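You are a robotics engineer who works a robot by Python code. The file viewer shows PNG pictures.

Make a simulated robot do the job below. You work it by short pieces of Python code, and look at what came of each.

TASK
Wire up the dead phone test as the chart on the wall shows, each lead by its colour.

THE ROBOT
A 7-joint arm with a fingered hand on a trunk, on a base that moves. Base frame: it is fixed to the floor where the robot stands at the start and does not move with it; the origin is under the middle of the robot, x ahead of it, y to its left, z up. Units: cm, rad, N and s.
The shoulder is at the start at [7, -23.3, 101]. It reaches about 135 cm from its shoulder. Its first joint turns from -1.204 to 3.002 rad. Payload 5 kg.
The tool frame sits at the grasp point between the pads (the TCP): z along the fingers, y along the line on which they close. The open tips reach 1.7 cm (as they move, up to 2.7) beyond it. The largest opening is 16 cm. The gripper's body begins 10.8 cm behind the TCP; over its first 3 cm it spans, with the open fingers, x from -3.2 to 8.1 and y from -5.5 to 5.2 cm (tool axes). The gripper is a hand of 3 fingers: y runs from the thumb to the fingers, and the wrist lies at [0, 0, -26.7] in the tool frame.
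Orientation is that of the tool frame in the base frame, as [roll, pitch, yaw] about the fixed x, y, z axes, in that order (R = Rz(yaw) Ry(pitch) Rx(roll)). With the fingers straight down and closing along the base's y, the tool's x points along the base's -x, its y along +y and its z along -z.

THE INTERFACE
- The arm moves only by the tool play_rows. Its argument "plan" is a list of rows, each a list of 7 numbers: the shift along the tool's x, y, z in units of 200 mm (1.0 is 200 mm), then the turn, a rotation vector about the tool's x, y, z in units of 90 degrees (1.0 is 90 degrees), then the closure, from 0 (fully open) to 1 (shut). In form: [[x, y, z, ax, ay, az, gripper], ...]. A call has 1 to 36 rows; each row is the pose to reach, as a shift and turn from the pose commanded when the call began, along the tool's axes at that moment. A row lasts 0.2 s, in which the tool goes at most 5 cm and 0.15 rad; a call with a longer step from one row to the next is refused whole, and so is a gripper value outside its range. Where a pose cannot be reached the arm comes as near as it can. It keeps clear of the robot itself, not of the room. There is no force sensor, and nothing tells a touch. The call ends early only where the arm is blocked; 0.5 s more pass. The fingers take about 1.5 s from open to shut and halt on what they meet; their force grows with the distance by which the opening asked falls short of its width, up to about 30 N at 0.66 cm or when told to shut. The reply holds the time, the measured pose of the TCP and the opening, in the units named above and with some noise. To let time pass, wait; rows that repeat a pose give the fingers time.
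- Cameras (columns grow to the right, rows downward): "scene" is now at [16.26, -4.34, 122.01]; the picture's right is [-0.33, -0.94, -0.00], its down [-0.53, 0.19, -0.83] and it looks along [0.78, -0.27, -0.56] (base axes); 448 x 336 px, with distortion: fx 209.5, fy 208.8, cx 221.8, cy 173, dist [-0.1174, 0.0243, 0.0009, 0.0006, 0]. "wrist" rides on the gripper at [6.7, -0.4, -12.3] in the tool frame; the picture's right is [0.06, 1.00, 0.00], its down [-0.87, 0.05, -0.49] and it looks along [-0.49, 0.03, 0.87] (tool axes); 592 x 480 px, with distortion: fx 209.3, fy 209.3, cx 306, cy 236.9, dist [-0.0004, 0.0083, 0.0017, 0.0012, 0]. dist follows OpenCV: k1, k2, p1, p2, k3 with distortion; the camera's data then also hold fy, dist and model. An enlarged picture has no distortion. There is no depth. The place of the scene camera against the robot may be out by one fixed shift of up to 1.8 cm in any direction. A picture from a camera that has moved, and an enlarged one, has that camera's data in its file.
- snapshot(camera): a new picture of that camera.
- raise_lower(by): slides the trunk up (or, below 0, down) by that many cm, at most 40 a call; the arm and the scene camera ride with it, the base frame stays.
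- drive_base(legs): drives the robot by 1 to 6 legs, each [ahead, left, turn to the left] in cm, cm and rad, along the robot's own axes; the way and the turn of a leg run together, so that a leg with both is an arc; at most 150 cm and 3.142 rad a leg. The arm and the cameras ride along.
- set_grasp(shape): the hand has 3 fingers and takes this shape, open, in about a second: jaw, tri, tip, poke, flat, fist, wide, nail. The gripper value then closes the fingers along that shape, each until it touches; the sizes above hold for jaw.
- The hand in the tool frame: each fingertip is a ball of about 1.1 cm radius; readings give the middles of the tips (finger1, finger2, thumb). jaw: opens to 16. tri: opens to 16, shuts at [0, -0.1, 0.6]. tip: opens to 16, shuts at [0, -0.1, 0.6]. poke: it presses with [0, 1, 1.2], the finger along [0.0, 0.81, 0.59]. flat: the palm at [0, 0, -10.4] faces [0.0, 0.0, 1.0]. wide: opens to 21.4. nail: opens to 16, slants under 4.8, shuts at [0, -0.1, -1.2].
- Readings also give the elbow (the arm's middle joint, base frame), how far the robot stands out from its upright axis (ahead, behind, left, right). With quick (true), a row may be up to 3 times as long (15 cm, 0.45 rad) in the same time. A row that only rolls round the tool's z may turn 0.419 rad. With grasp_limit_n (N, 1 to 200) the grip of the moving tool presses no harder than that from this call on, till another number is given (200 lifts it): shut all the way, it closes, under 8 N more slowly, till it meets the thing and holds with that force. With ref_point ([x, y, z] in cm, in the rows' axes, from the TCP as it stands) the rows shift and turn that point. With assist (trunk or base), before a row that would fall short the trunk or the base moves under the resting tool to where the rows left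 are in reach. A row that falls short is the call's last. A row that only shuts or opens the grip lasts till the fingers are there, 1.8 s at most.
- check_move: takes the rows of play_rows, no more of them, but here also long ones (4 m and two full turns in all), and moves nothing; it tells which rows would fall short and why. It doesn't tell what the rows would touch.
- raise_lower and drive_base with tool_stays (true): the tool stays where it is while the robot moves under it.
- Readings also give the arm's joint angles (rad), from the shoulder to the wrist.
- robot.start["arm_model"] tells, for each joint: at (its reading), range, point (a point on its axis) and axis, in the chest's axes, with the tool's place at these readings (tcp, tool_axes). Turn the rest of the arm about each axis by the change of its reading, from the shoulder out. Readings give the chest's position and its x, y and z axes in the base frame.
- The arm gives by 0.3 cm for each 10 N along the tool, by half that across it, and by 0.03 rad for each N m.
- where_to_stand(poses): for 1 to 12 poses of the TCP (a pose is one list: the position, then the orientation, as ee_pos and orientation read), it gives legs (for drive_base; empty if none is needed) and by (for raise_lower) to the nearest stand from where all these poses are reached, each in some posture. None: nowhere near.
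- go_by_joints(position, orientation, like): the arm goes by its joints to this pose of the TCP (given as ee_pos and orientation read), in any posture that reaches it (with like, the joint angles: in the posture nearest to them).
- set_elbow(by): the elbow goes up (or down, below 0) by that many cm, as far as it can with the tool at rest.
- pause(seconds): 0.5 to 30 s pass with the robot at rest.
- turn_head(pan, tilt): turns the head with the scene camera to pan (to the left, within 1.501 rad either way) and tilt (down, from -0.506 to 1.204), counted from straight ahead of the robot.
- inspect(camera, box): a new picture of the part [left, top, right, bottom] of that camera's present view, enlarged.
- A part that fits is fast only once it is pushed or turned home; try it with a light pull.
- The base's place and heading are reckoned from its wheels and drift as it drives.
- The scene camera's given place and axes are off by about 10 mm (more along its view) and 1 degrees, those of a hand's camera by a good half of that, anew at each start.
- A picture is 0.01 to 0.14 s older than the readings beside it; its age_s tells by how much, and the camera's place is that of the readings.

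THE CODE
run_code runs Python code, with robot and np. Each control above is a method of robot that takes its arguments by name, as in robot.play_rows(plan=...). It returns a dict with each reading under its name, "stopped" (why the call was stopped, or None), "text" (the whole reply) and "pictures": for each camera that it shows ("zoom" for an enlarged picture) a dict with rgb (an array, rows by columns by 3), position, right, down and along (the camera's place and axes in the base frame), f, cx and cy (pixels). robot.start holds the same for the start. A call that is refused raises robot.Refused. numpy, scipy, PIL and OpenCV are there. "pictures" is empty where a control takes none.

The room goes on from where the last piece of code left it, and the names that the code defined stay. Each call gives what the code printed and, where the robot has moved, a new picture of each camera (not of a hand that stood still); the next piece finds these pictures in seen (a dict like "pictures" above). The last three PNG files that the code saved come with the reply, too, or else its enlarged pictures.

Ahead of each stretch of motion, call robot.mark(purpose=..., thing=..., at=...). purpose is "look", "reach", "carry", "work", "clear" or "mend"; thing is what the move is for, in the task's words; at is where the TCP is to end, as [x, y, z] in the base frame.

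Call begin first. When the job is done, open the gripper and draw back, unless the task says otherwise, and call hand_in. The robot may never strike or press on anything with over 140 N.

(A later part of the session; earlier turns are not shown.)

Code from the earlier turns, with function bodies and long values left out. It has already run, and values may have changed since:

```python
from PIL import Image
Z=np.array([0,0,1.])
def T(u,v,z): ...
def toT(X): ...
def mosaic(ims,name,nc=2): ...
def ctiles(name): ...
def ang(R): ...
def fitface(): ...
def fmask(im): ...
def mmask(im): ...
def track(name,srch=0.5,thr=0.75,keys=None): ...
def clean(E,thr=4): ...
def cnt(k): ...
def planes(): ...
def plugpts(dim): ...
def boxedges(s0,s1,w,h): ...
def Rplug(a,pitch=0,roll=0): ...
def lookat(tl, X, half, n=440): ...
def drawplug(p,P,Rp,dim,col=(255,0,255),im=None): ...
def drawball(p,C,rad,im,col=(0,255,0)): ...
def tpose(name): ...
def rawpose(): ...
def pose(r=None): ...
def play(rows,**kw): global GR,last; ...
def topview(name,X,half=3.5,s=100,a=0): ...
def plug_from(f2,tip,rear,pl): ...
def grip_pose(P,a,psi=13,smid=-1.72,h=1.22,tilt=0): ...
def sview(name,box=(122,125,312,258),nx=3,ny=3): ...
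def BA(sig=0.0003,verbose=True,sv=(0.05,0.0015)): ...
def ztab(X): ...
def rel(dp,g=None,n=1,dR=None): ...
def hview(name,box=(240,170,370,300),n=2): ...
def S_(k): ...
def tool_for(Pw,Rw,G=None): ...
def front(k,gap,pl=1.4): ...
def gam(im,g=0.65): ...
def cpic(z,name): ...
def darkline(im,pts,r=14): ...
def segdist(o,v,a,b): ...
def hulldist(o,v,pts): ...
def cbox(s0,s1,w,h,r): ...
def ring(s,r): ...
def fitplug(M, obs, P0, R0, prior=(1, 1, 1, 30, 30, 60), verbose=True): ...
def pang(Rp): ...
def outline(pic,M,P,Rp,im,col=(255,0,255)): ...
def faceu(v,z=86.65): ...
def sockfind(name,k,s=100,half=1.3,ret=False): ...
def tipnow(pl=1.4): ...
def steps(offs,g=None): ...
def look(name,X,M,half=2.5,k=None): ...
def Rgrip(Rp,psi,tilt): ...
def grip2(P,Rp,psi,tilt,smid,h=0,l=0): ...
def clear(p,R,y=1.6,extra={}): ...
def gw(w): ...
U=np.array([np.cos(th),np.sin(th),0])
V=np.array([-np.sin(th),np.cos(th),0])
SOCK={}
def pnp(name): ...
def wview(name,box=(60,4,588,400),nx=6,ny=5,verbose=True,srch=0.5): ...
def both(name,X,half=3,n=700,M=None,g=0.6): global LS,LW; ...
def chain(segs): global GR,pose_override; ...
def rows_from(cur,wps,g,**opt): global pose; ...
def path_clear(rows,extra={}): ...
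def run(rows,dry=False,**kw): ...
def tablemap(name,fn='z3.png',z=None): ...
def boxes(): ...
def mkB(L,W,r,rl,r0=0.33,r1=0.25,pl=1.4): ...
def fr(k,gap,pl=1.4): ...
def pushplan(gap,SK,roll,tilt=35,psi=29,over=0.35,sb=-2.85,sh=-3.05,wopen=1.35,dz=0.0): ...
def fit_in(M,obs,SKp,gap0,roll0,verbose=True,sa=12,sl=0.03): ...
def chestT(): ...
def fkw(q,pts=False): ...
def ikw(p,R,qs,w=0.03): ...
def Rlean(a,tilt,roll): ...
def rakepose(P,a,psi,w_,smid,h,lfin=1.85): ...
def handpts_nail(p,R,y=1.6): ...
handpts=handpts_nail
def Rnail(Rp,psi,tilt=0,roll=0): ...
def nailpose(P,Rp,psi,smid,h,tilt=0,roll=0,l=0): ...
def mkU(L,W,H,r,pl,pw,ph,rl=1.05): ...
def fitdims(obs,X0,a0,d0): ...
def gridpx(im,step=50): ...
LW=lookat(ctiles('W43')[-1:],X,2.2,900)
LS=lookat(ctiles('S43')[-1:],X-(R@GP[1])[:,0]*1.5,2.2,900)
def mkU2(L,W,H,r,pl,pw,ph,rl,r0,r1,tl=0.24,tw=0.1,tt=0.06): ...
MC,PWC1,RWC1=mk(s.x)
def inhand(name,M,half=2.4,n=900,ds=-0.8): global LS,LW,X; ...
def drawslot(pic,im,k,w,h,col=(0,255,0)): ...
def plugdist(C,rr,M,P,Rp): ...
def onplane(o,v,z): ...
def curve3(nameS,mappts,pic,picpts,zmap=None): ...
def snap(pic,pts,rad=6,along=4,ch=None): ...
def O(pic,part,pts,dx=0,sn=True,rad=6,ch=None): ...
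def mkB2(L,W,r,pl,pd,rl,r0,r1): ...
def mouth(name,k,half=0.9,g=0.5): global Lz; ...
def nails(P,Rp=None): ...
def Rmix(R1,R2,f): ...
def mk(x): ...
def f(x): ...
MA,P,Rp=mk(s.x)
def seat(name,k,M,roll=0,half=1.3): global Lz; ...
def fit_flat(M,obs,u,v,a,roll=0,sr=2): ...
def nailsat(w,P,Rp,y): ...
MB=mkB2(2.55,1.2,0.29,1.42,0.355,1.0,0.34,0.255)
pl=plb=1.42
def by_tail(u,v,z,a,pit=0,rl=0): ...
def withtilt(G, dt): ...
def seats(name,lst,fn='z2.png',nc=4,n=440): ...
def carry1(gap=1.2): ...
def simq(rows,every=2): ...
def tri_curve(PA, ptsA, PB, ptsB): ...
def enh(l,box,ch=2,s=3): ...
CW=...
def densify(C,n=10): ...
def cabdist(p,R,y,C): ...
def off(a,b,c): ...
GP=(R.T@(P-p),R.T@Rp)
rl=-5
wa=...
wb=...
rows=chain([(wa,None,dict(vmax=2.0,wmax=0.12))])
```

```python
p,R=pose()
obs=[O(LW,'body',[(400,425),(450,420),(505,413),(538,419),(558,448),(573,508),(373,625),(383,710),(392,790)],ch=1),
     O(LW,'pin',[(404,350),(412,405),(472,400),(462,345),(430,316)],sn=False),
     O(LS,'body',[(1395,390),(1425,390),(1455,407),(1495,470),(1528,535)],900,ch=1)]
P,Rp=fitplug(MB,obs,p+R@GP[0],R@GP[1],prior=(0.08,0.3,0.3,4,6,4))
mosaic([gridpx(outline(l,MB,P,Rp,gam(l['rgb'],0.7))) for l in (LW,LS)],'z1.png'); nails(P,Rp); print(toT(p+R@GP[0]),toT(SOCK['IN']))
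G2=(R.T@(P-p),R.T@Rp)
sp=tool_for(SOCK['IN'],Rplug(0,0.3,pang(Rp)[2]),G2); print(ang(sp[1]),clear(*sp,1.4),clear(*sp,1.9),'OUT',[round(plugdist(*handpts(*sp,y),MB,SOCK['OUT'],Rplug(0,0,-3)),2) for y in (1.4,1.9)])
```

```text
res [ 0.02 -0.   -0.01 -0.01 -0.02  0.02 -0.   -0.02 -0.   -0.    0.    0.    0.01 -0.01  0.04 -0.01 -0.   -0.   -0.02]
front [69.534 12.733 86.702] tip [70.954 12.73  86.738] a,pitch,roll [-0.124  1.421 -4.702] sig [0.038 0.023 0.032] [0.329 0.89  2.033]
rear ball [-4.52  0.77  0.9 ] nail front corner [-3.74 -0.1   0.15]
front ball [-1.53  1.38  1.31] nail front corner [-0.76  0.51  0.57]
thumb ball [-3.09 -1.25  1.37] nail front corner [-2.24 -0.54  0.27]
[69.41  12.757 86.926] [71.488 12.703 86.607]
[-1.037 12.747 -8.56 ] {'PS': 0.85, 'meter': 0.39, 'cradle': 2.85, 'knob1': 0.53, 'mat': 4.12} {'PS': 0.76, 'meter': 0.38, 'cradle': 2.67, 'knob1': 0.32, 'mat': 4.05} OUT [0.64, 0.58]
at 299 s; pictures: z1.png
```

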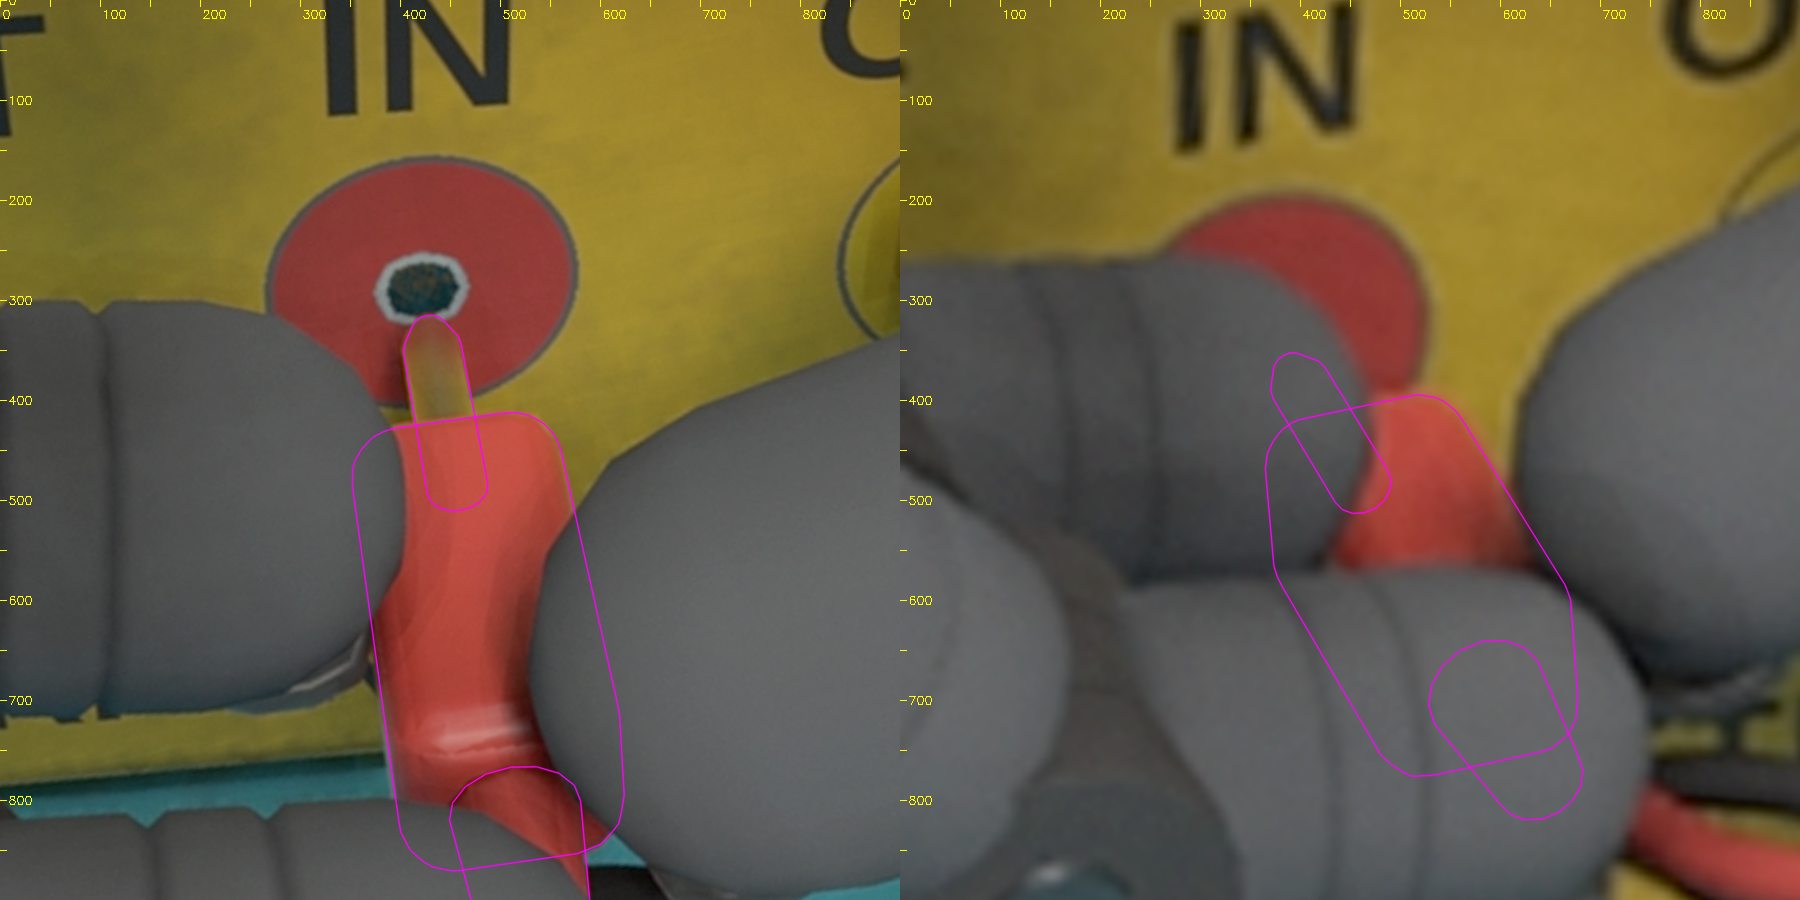

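```python
GP=G2
tg=tool_for(fr('IN',0.25,pl)+Z*0.01,Rplug(0,0.5,-4.7))
robot.mark(purpose='carry',thing='red lead to meter IN',at=[float(x) for x in tg[0]])
run(chain([([tg],None,dict(vmax=0.3,wmax=0.02))]))
inhand('110',MB,half=2.6,ds=0.2); mouth('110','IN'); print(toT(tipnow(pl)))
```

```text
2 rows; every row is in reach {'PS': 2.5, 'meter': 2.07, 'knob1': 1.78, 'mat': 4.13}
t 299.8 TCP [67.032 12.838 86.8  ] a,tilt,roll [-1.236 13.331 -8.18 ] w 0.01 stop None
  tips [[1.52, 0.64, -1.15], [-1.48, 1.27, -0.97], [0.02, -1.38, -1.17]] q [-0.353, 2.358, 0.269, 2.087, -1.089, 0.257, 1.279] chest [1.73, 38.77, 101.99]
  by camera [67.031 12.824 86.751] [-1.172 13.431 -8.246]
W110 (20, np.float64(0.4)) corr [0.046 0.058 0.047] [ 5.808 -6.056 -4.961]
[71.263 12.7   86.627]
at 302 s; pictures: scene, wrist, z1.png, z2.png
```

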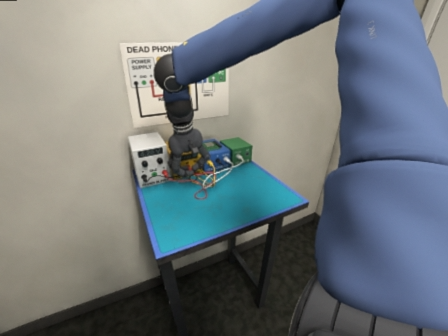

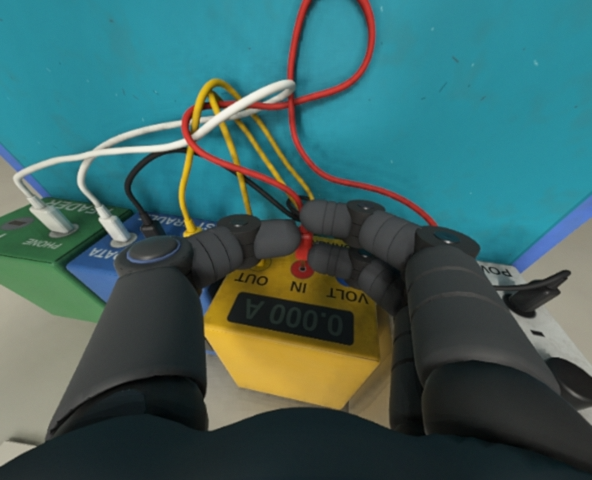

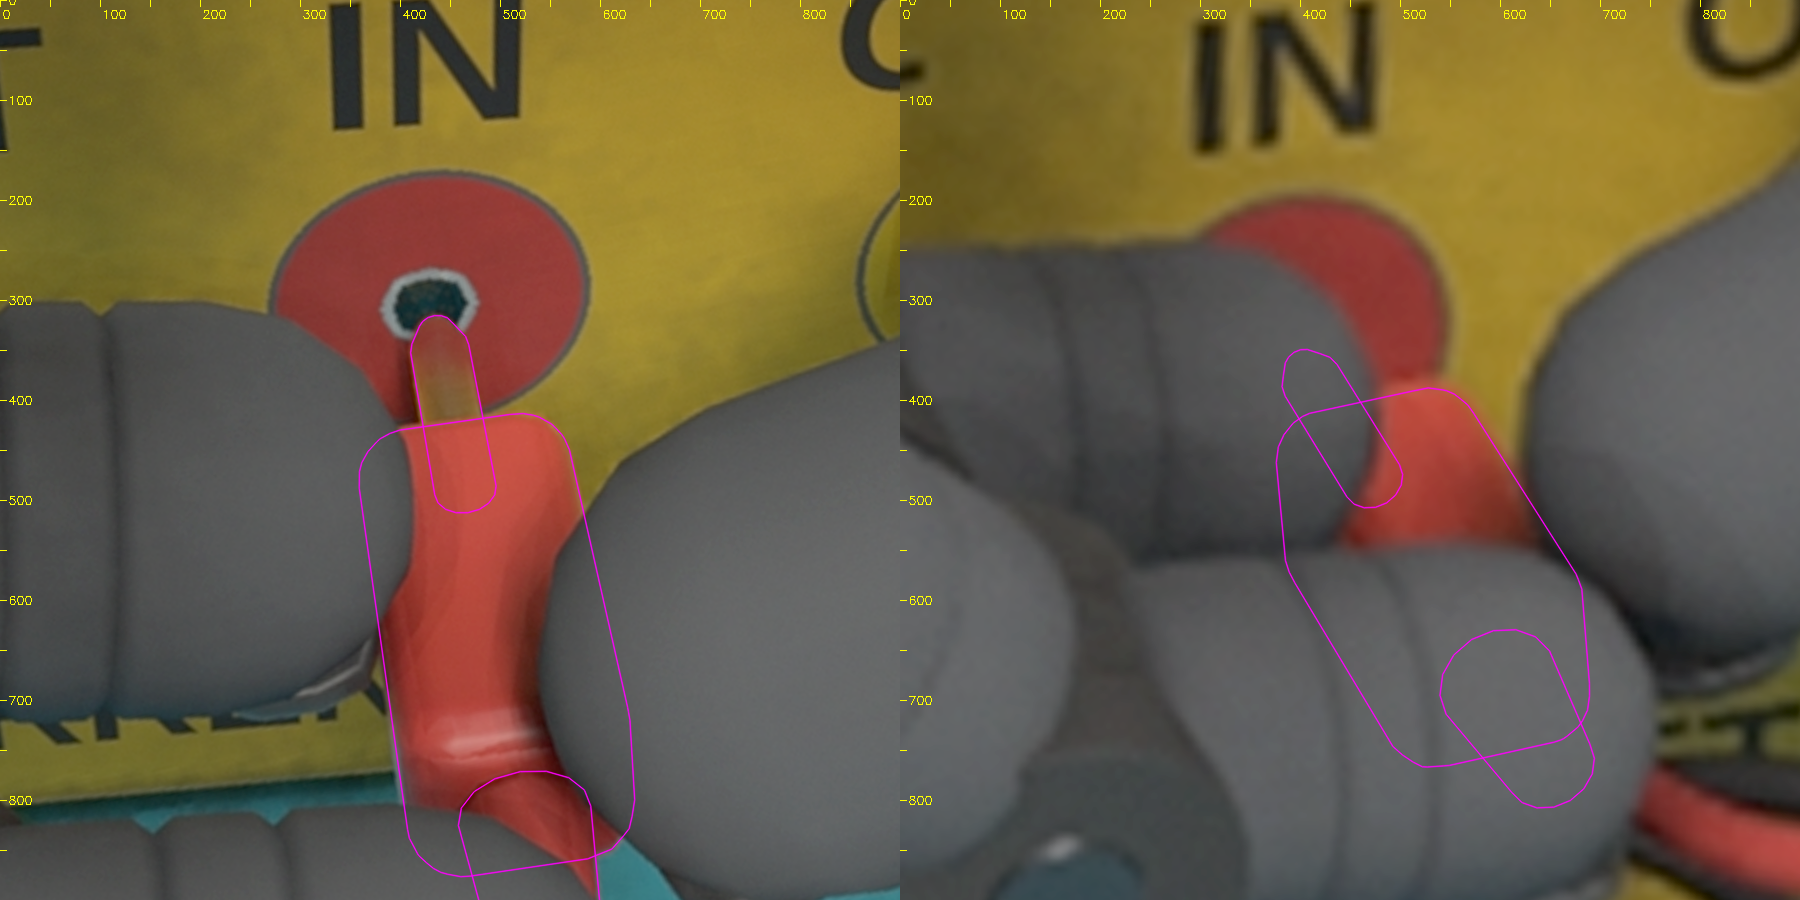

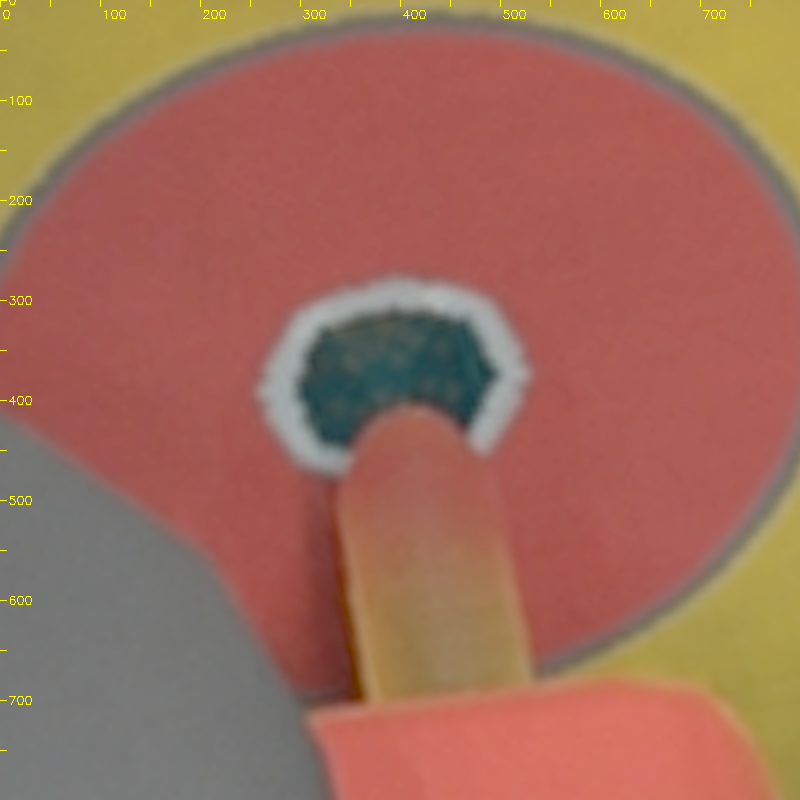

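```python
c=-Z*0.005
p,R=pose()
robot.mark(purpose='work',thing='red lead into meter IN',at=[float(x) for x in p+U*1.65])
run(steps([c+U*.12,c+U*.38,c+U*.7]))
inhand('111',MB,half=2.6,ds=0.2); mouth('111','IN'); print(toT(tipnow(pl)))
```

```text
3 rows; every row is in reach {'PS': 1.79, 'meter': 1.34, 'knob1': 1.19, 'mat': 4.09}
t 303.4 TCP [67.624 12.891 86.69 ] a,tilt,roll [-1.113 13.194 -8.744] w 0.01 stop None
  tips [[1.52, 0.64, -1.15], [-1.48, 1.27, -0.97], [0.02, -1.38, -1.17]] q [-0.367, 2.368, 0.272, 2.068, -1.089, 0.265, 1.269] chest [1.72, 38.78, 101.99]
  by camera [67.692 12.805 86.857] [-1.16  13.232 -8.753]
W111 (19, np.float64(0.24)) corr [-0.027 -0.053  0.133] [2.451 0.413 0.984]
[71.938 12.694 86.615]
at 303 s; pictures: scene, wrist, z1.png, z2.png
```

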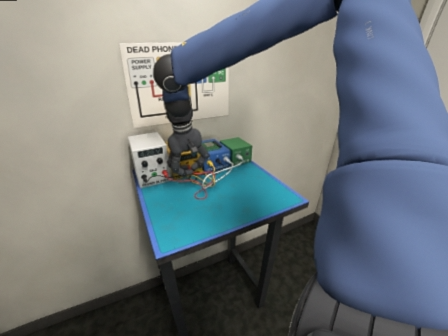

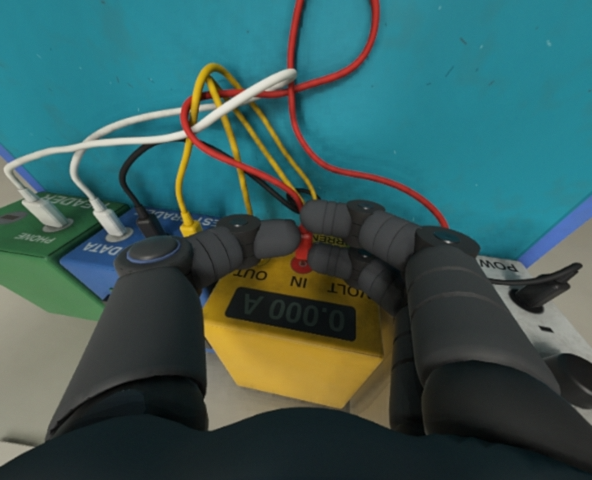

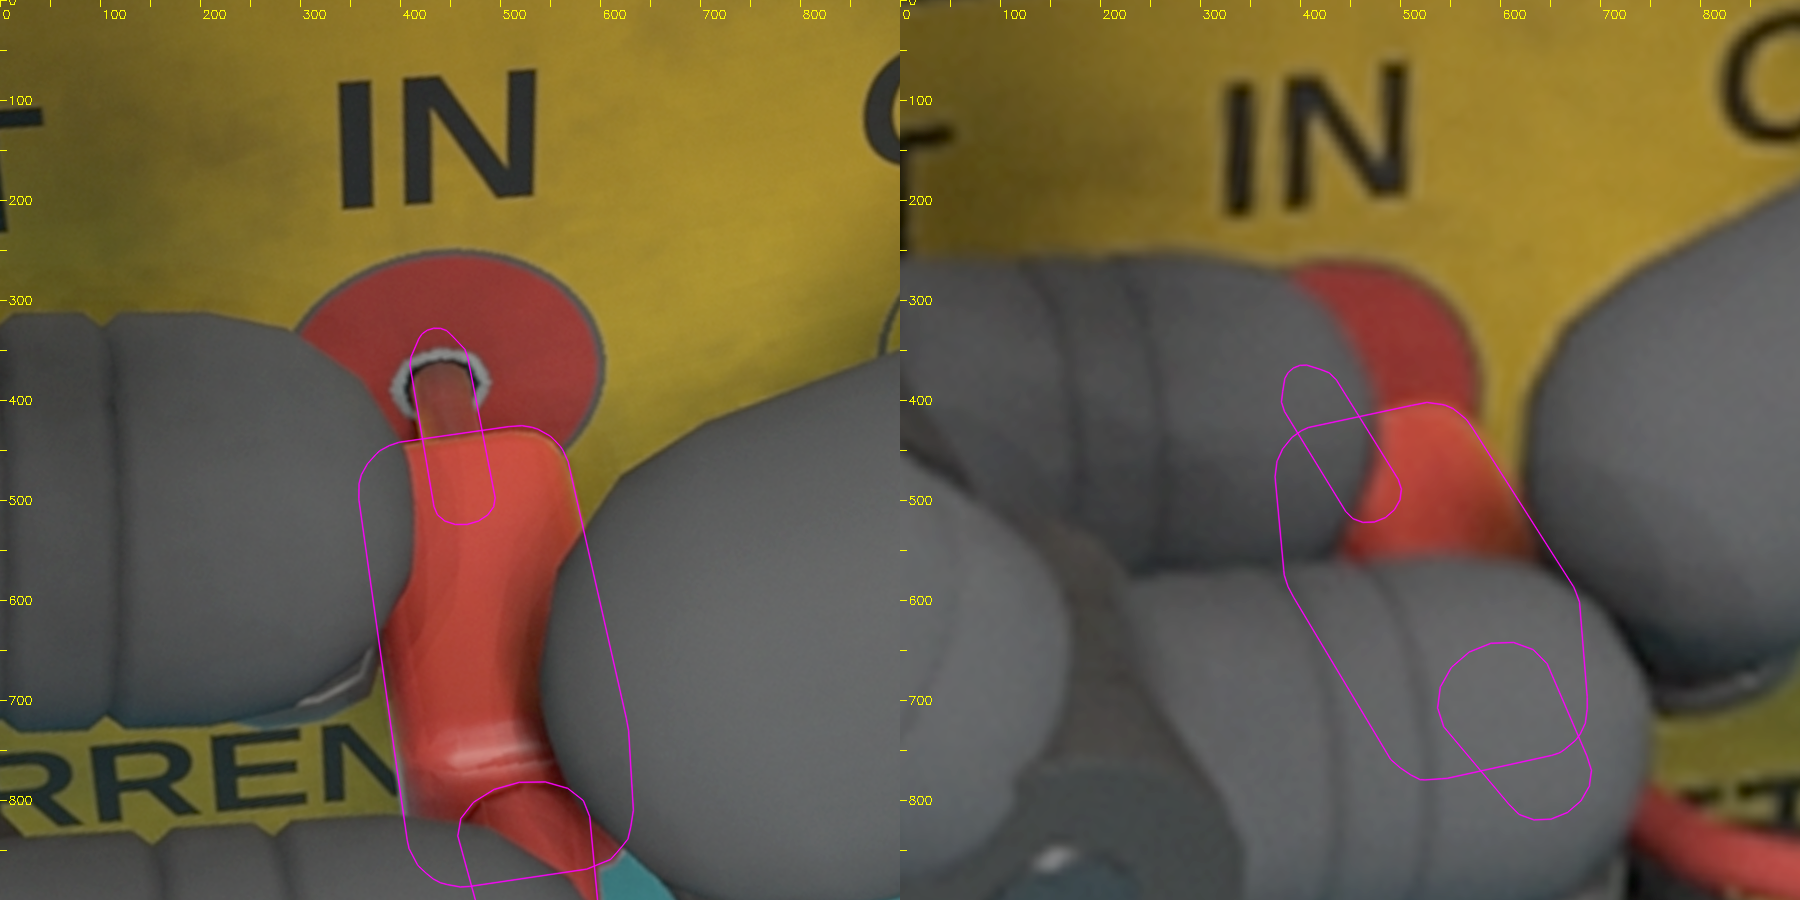

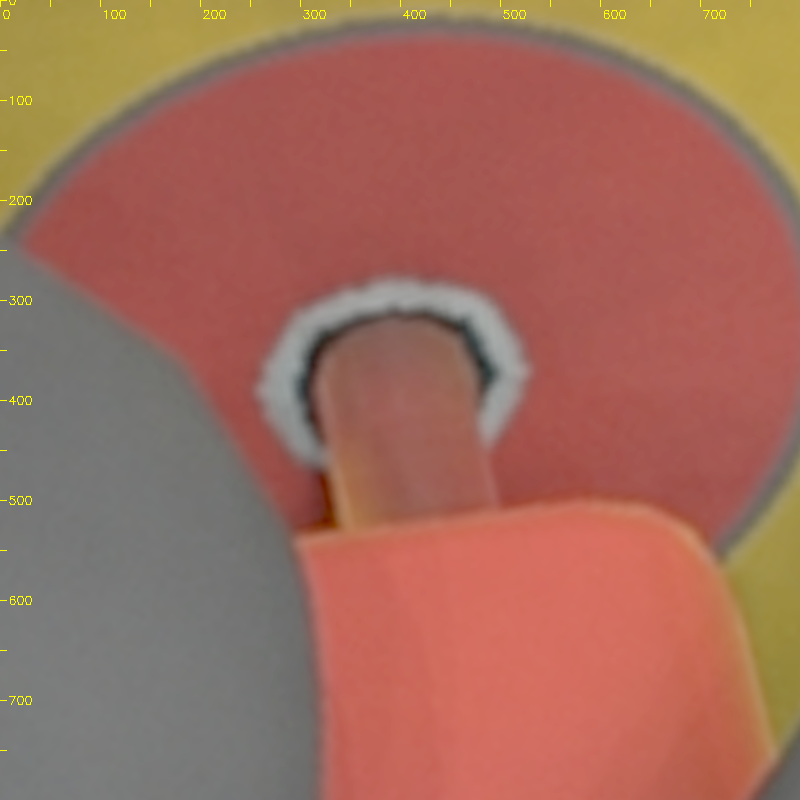

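```python
d=U+V*.03-Z*.02
run(steps([d*.35,d*.7,d*1.03,d*1.31]))
inhand('112',MB,half=2.6,ds=0.2); seat('112','IN',MB,-4); print(toT(tipnow(0)), clear(*pose(),1.4))
```

```text
4 rows; every row is in reach {'PS': 0.54, 'meter': 0.05, 'knob1': 0.39, 'mat': 4.07, 'cradle': 2.65}
t 304.5 TCP [68.811 12.804 86.64 ] a,tilt,roll [-0.998 13.194 -8.744] w 0.01 stop None
  tips [[1.44, 0.52, -1.07], [-1.48, 1.27, -0.97], [0.02, -1.38, -1.17]] q [-0.407, 2.327, 0.339, 2.035, -1.154, 0.251, 1.239] chest [1.66, 38.79, 101.94]
  by camera [68.814 12.86  86.866] [-1.191 13.108 -8.666]
W112 (18, np.float64(0.24)) corr [-0.078 -0.094  0.12 ] [ 0.552  0.551 -1.489]
[71.621 12.706 86.616] {'PS': 0.73, 'meter': 0.26, 'cradle': 2.77, 'knob1': 0.47, 'mat': 4.1}
at 305 s; pictures: scene, wrist, z1.png, z2.png
```

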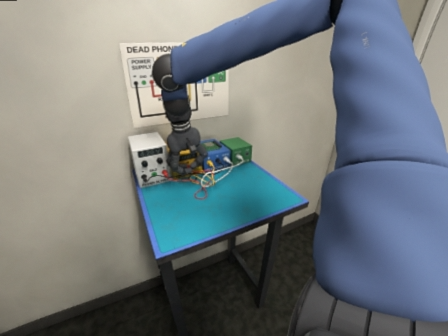

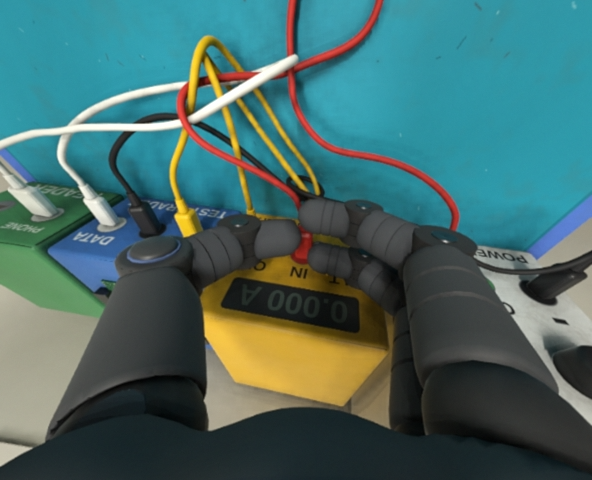

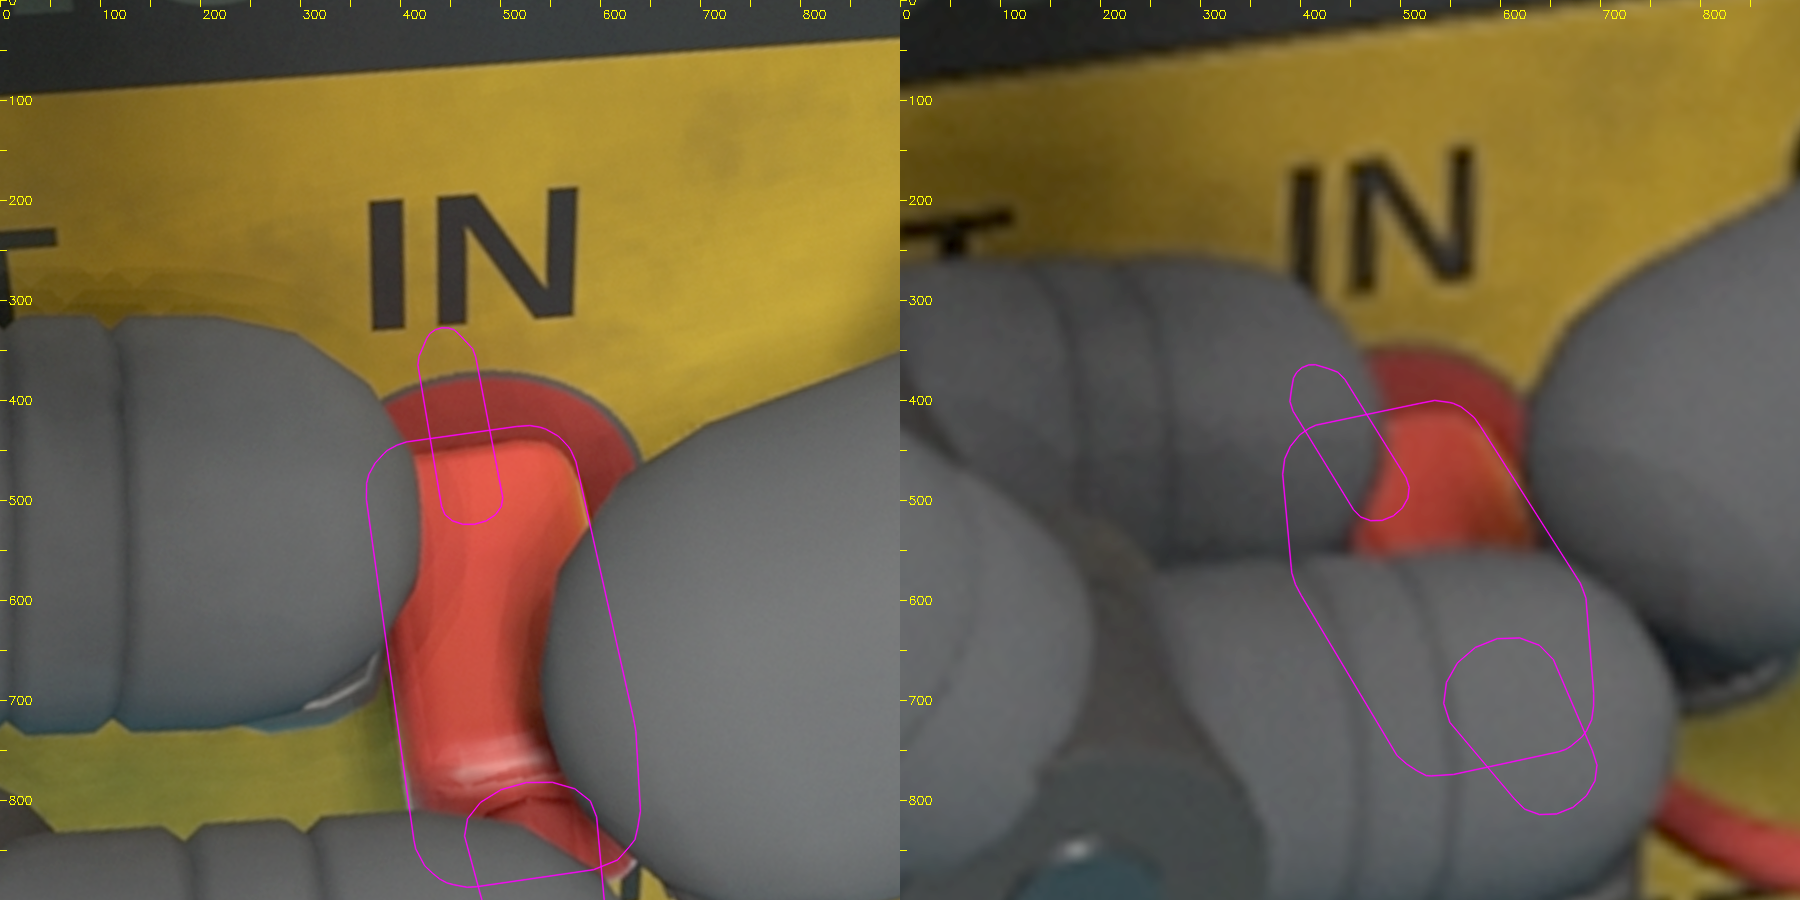

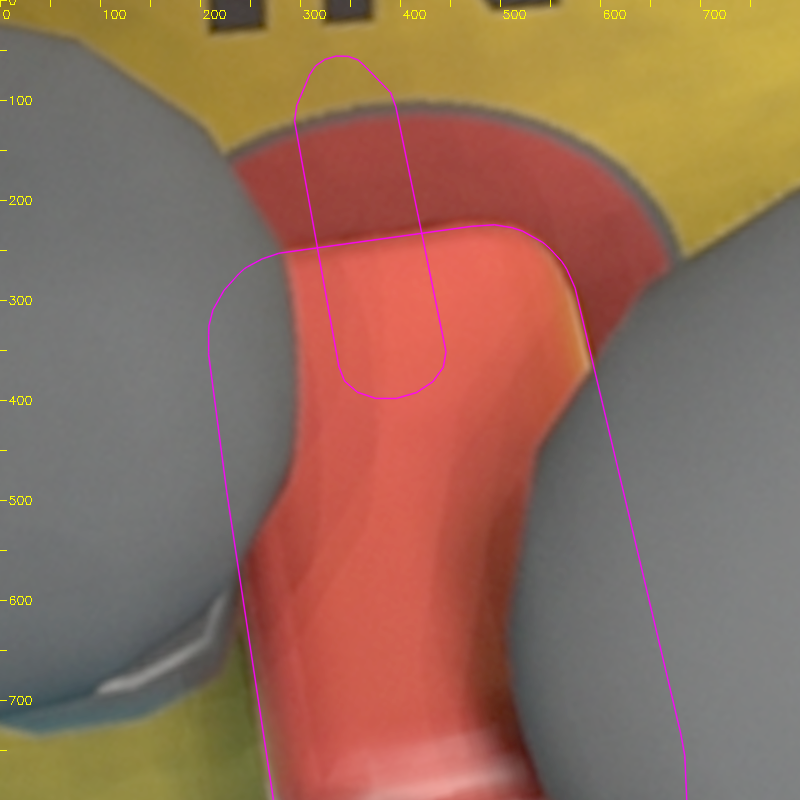

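```python
run(steps([-U*.17,-U*.34-V*.04]))
inhand('113',MB,half=2.6,ds=0.2); seat('113','IN',MB,-4); print(toT(tipnow(0)), clear(*pose(),1.4))
p,R=pose()
for y in (1.9,):
  for o in ([0,0,0],[0,-0.1,0],[-0.2,-0.1,0.7],[-0.7,-0.2,1.6],[-2,-0.3,3],[-5,-0.3,6]):
    pp=off(*o); hp=handpts(pp,R,y)
    print(y,o,clear(pp,R,y),[round(plugdist(*hp,MB,SOCK[k],Rplug(0,0,-4)),2) for k in ('OUT','IN','PS+')])
```

```text
2 rows; every row is in reach {'PS': 0.92, 'meter': 0.44, 'cradle': 2.95, 'knob1': 0.59, 'mat': 4.11}
t 305.4 TCP [68.794 12.819 86.62 ] a,tilt,roll [-1.016 13.311 -8.74 ] w 0.01 stop None
  tips [[1.44, 0.52, -1.07], [-1.48, 1.27, -0.97], [0.02, -1.38, -1.17]] q [-0.403, 2.325, 0.337, 2.04, -1.154, 0.248, 1.243] chest [1.79, 38.79, 101.97]
  by camera [68.8   12.872 86.844] [-1.197 13.224 -8.647]
W113 (19, np.float64(0.23)) corr [-0.066 -0.099  0.118] [ 0.388  0.152 -1.698]
[71.604 12.726 86.598] {'PS': 0.75, 'meter': 0.28, 'cradle': 2.8, 'knob1': 0.46, 'mat': 4.07}
1.9 [0, 0, 0] {'PS': 0.67, 'meter': 0.27, 'cradle': 2.61, 'knob1': 0.25, 'mat': 3.99} [0.53, 0.57, 1.93]
1.9 [0, -0.1, 0] {'PS': 0.68, 'meter': 0.27, 'cradle': 2.56, 'knob1': 0.33, 'mat': 3.99} [0.5, 0.64, 2.01]
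1.9 [-0.2, -0.1, 0.7] {'PS': 0.88, 'meter': 0.47, 'cradle': 2.83, 'knob1': 0.44, 'mat': 4.69} [1.18, 1.08, 2.49]
1.9 [-0.7, -0.2, 1.6] {'PS': 1.39, 'meter': 0.97, 'knob1': 0.85, 'mat': 5.59} [2.15, 1.73, 3.19]
1.9 [-2, -0.3, 3] {'PS': 2.68, 'meter': 2.27, 'knob1': 2.16, 'mat': 6.99} [3.91, 3.11, 4.38]
1.9 [-5, -0.3, 6] {'mat': 9.99} [8.01, 6.97, 7.69]
at 305 s; pictures: scene, wrist, z1.png, z2.png
```

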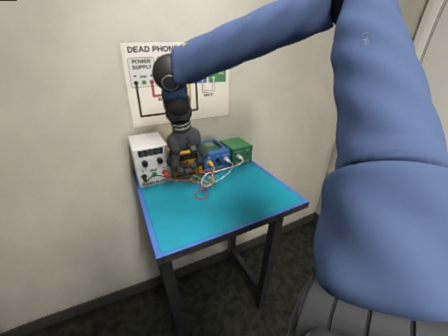

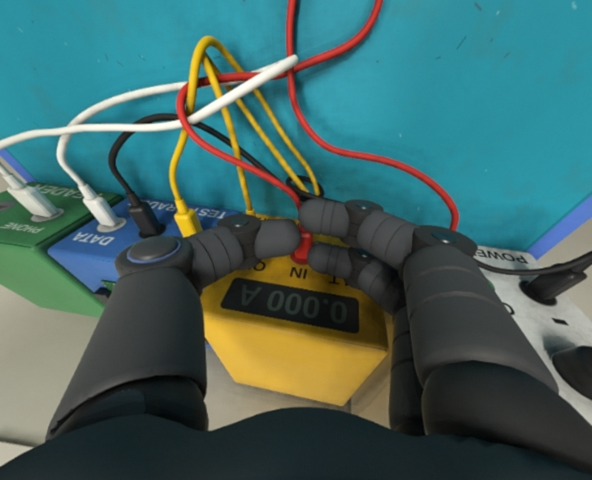

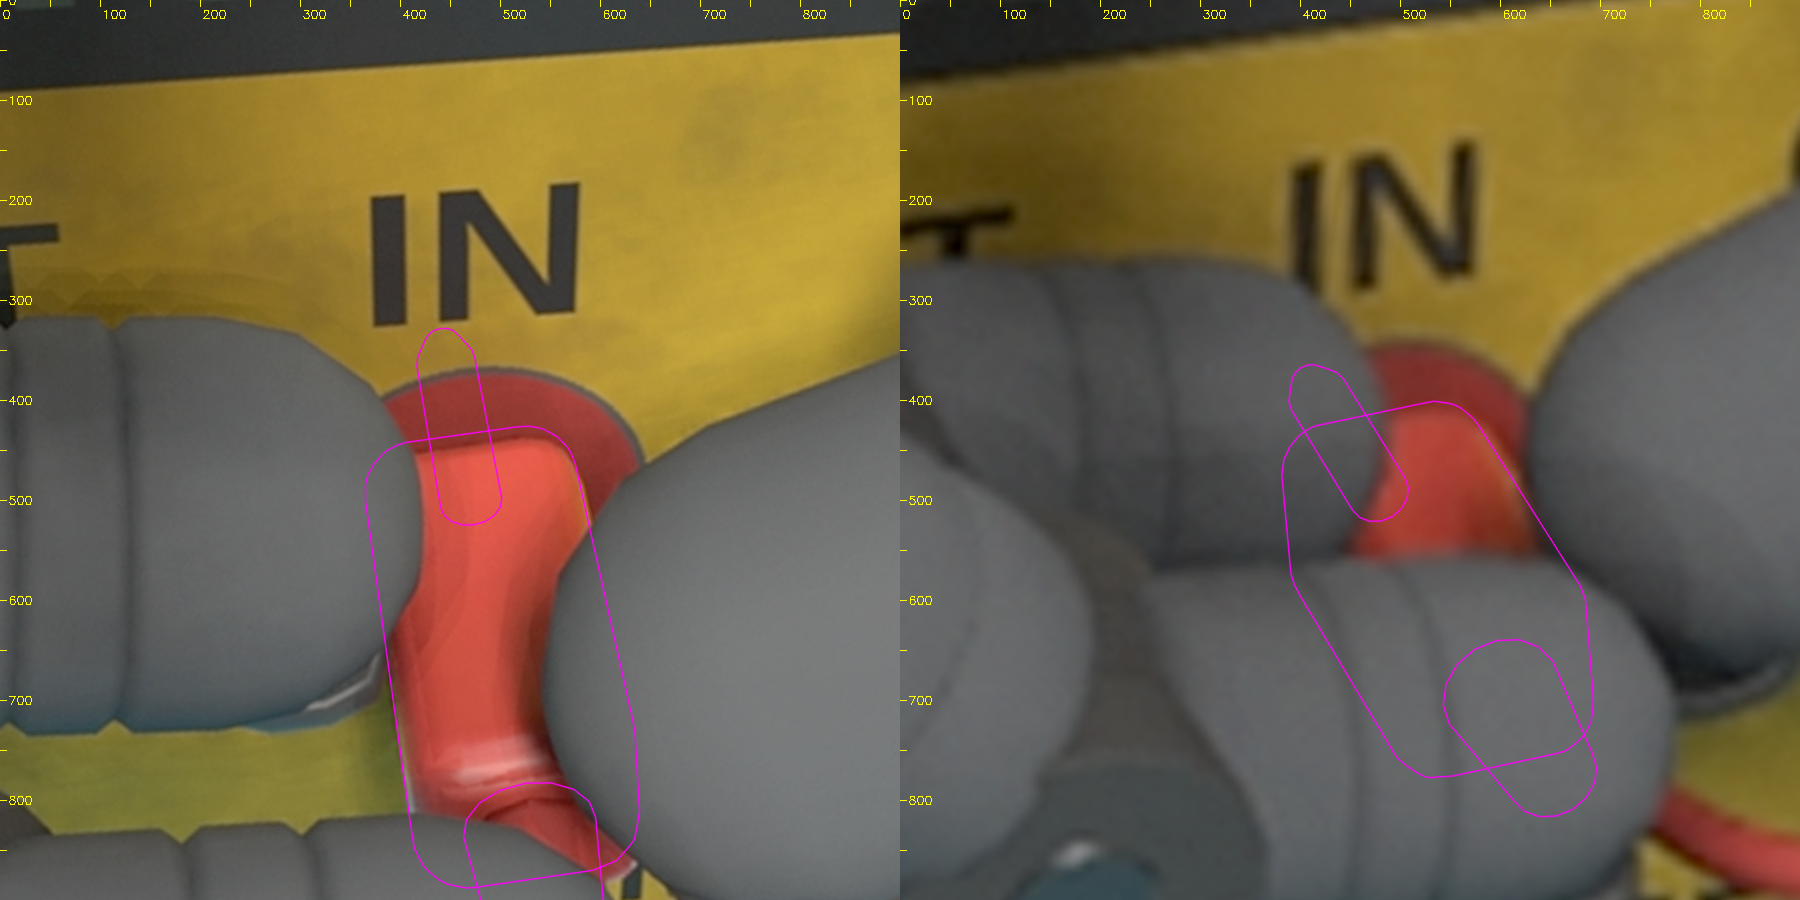

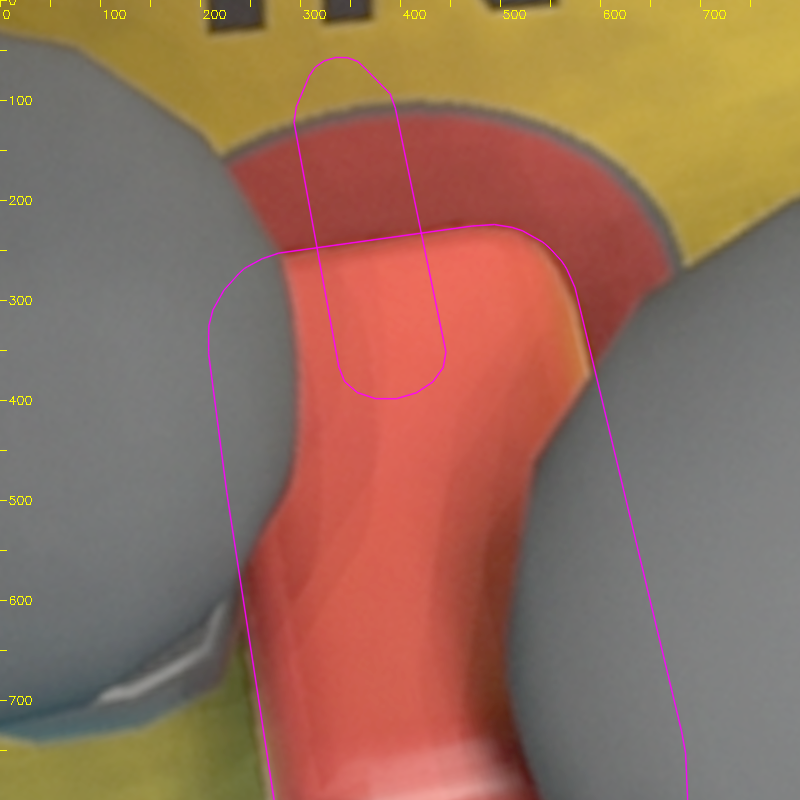

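```python
p,R=pose()
endp=(T(57,11.5,102),Rlean(0,12,-4))
w1=[(off(-0.2,-0.1,0.7),R),(off(-0.7,-0.2,1.6),R),(off(-2,-0.3,3.2),R)]
w2=[(off(-5.5,-0.6,7.5),Rmix(R,endp[1],0.4)),endp]
rows=steps([U*.04],gw(1.6))+steps([Z*.05-V*.05],gw(1.6))+chain([(w1,gw(1.6),dict(vmax=1.0,wmax=0.05)),(w2,0.0,dict(vmax=2.2,wmax=0.06))])
print([round(r[6],2) for r in rows]); simq(rows,3); run(rows,dry=True)
```

```text
[0.9, 0.9, 0.98, 0.97, 0.95, 0.93, 0.92, 0.9, 0.81, 0.72, 0.63, 0.54, 0.45, 0.36, 0.27, 0.18, 0.09, 0.0]
0 [68.8 12.8 86.7] [-1. 13. -9.] [-0.41  2.32  0.33  2.03 -1.15  0.25  1.23]
3 [68.5 12.6 87.7] [-1. 13. -9.] [-0.39  2.32  0.33  2.03 -1.16  0.26  1.23]
6 [67.  12.5 89.7] [-1. 13. -9.] [-0.34  2.33  0.31  2.06 -1.17  0.29  1.23]
9 [65.4 12.4 91.6] [-1. 13. -8.] [-0.28  2.33  0.3   2.08 -1.17  0.33  1.23]
12 [61.9 12.  95.9] [-1. 13. -6.] [-0.15  2.34  0.26  2.12 -1.18  0.41  1.23]
15 [ 58.4  11.7 100.3] [-1. 12. -5.] [-0.02  2.36  0.24  2.16 -1.2   0.51  1.22]
17 [ 57.   11.5 102. ] [-1. 12. -4.] [ 0.02  2.37  0.23  2.16 -1.21  0.55  1.22]
18 rows; every row is in reach {'PS': 0.63, 'meter': 0.23, 'cradle': 2.57, 'knob1': 0.22, 'mat': 3.99}
at 305 s; pictures: scene, wrist
```

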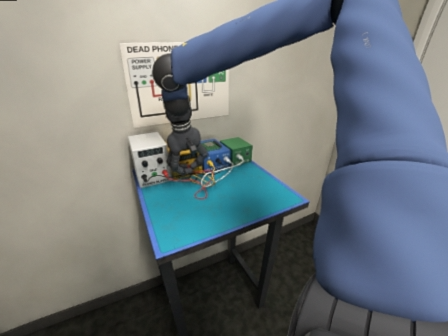

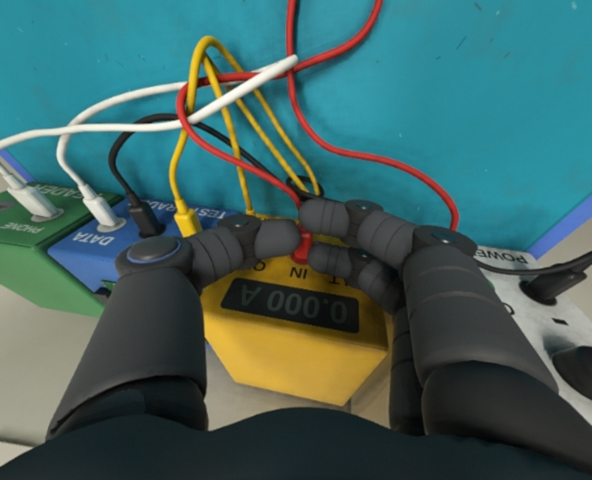

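```python
for r in rows: r[6]=min(r[6],0.9)
print([round(r[6],2) for r in rows])
robot.mark(purpose='clear',thing='red lead at meter IN',at=[float(x) for x in endp[0]])
run(rows,grasp_limit_n=10)
both('114',SOCK['IN']-U*2,4,800)
Image.fromarray(gam(lookat(ctiles('S114')[:-1],T(66,10,86),22,1400)['rgb'],0.7)[250:1050]).save('z3.png')
seats('114',[('PS-',MB,-12),('PS+',MB,-12),('IN',MB,-4),('OUT',MB,-3),('C+',MB,-9),('C-',MB,-23),('DATA',MC,0),('PHONE',MA,0)])
```

```text
[0.9, 0.9, 0.9, 0.9, 0.9, 0.9, 0.9, 0.9, 0.81, 0.72, 0.63, 0.54, 0.45, 0.36, 0.27, 0.18, 0.09, 0.0]
18 rows; every row is in reach {'PS': 0.63, 'meter': 0.23, 'cradle': 2.57, 'knob1': 0.22, 'mat': 3.99}
t 310.1 TCP [ 56.916  11.453 101.85 ] a,tilt,roll [-0.725 11.851 -3.679] w 13.84 stop None
  tips [[1.54, 8.48, 0.74], [-1.52, 8.41, 0.66], [-0.01, -8.48, 0.53]] q [0.017, 2.346, 0.264, 2.168, -1.244, 0.545, 1.22] chest [1.57, 38.77, 101.94]
  by camera [ 56.885  11.306 101.81 ] [-0.874 11.783 -3.71 ]
W114 (61, np.float64(0.25)) corr [ 0.063  0.089 -0.046] [ 0.99   1.262 -1.007]
at 310 s; pictures: scene, wrist, z1.png, z3.png, z2.png
```

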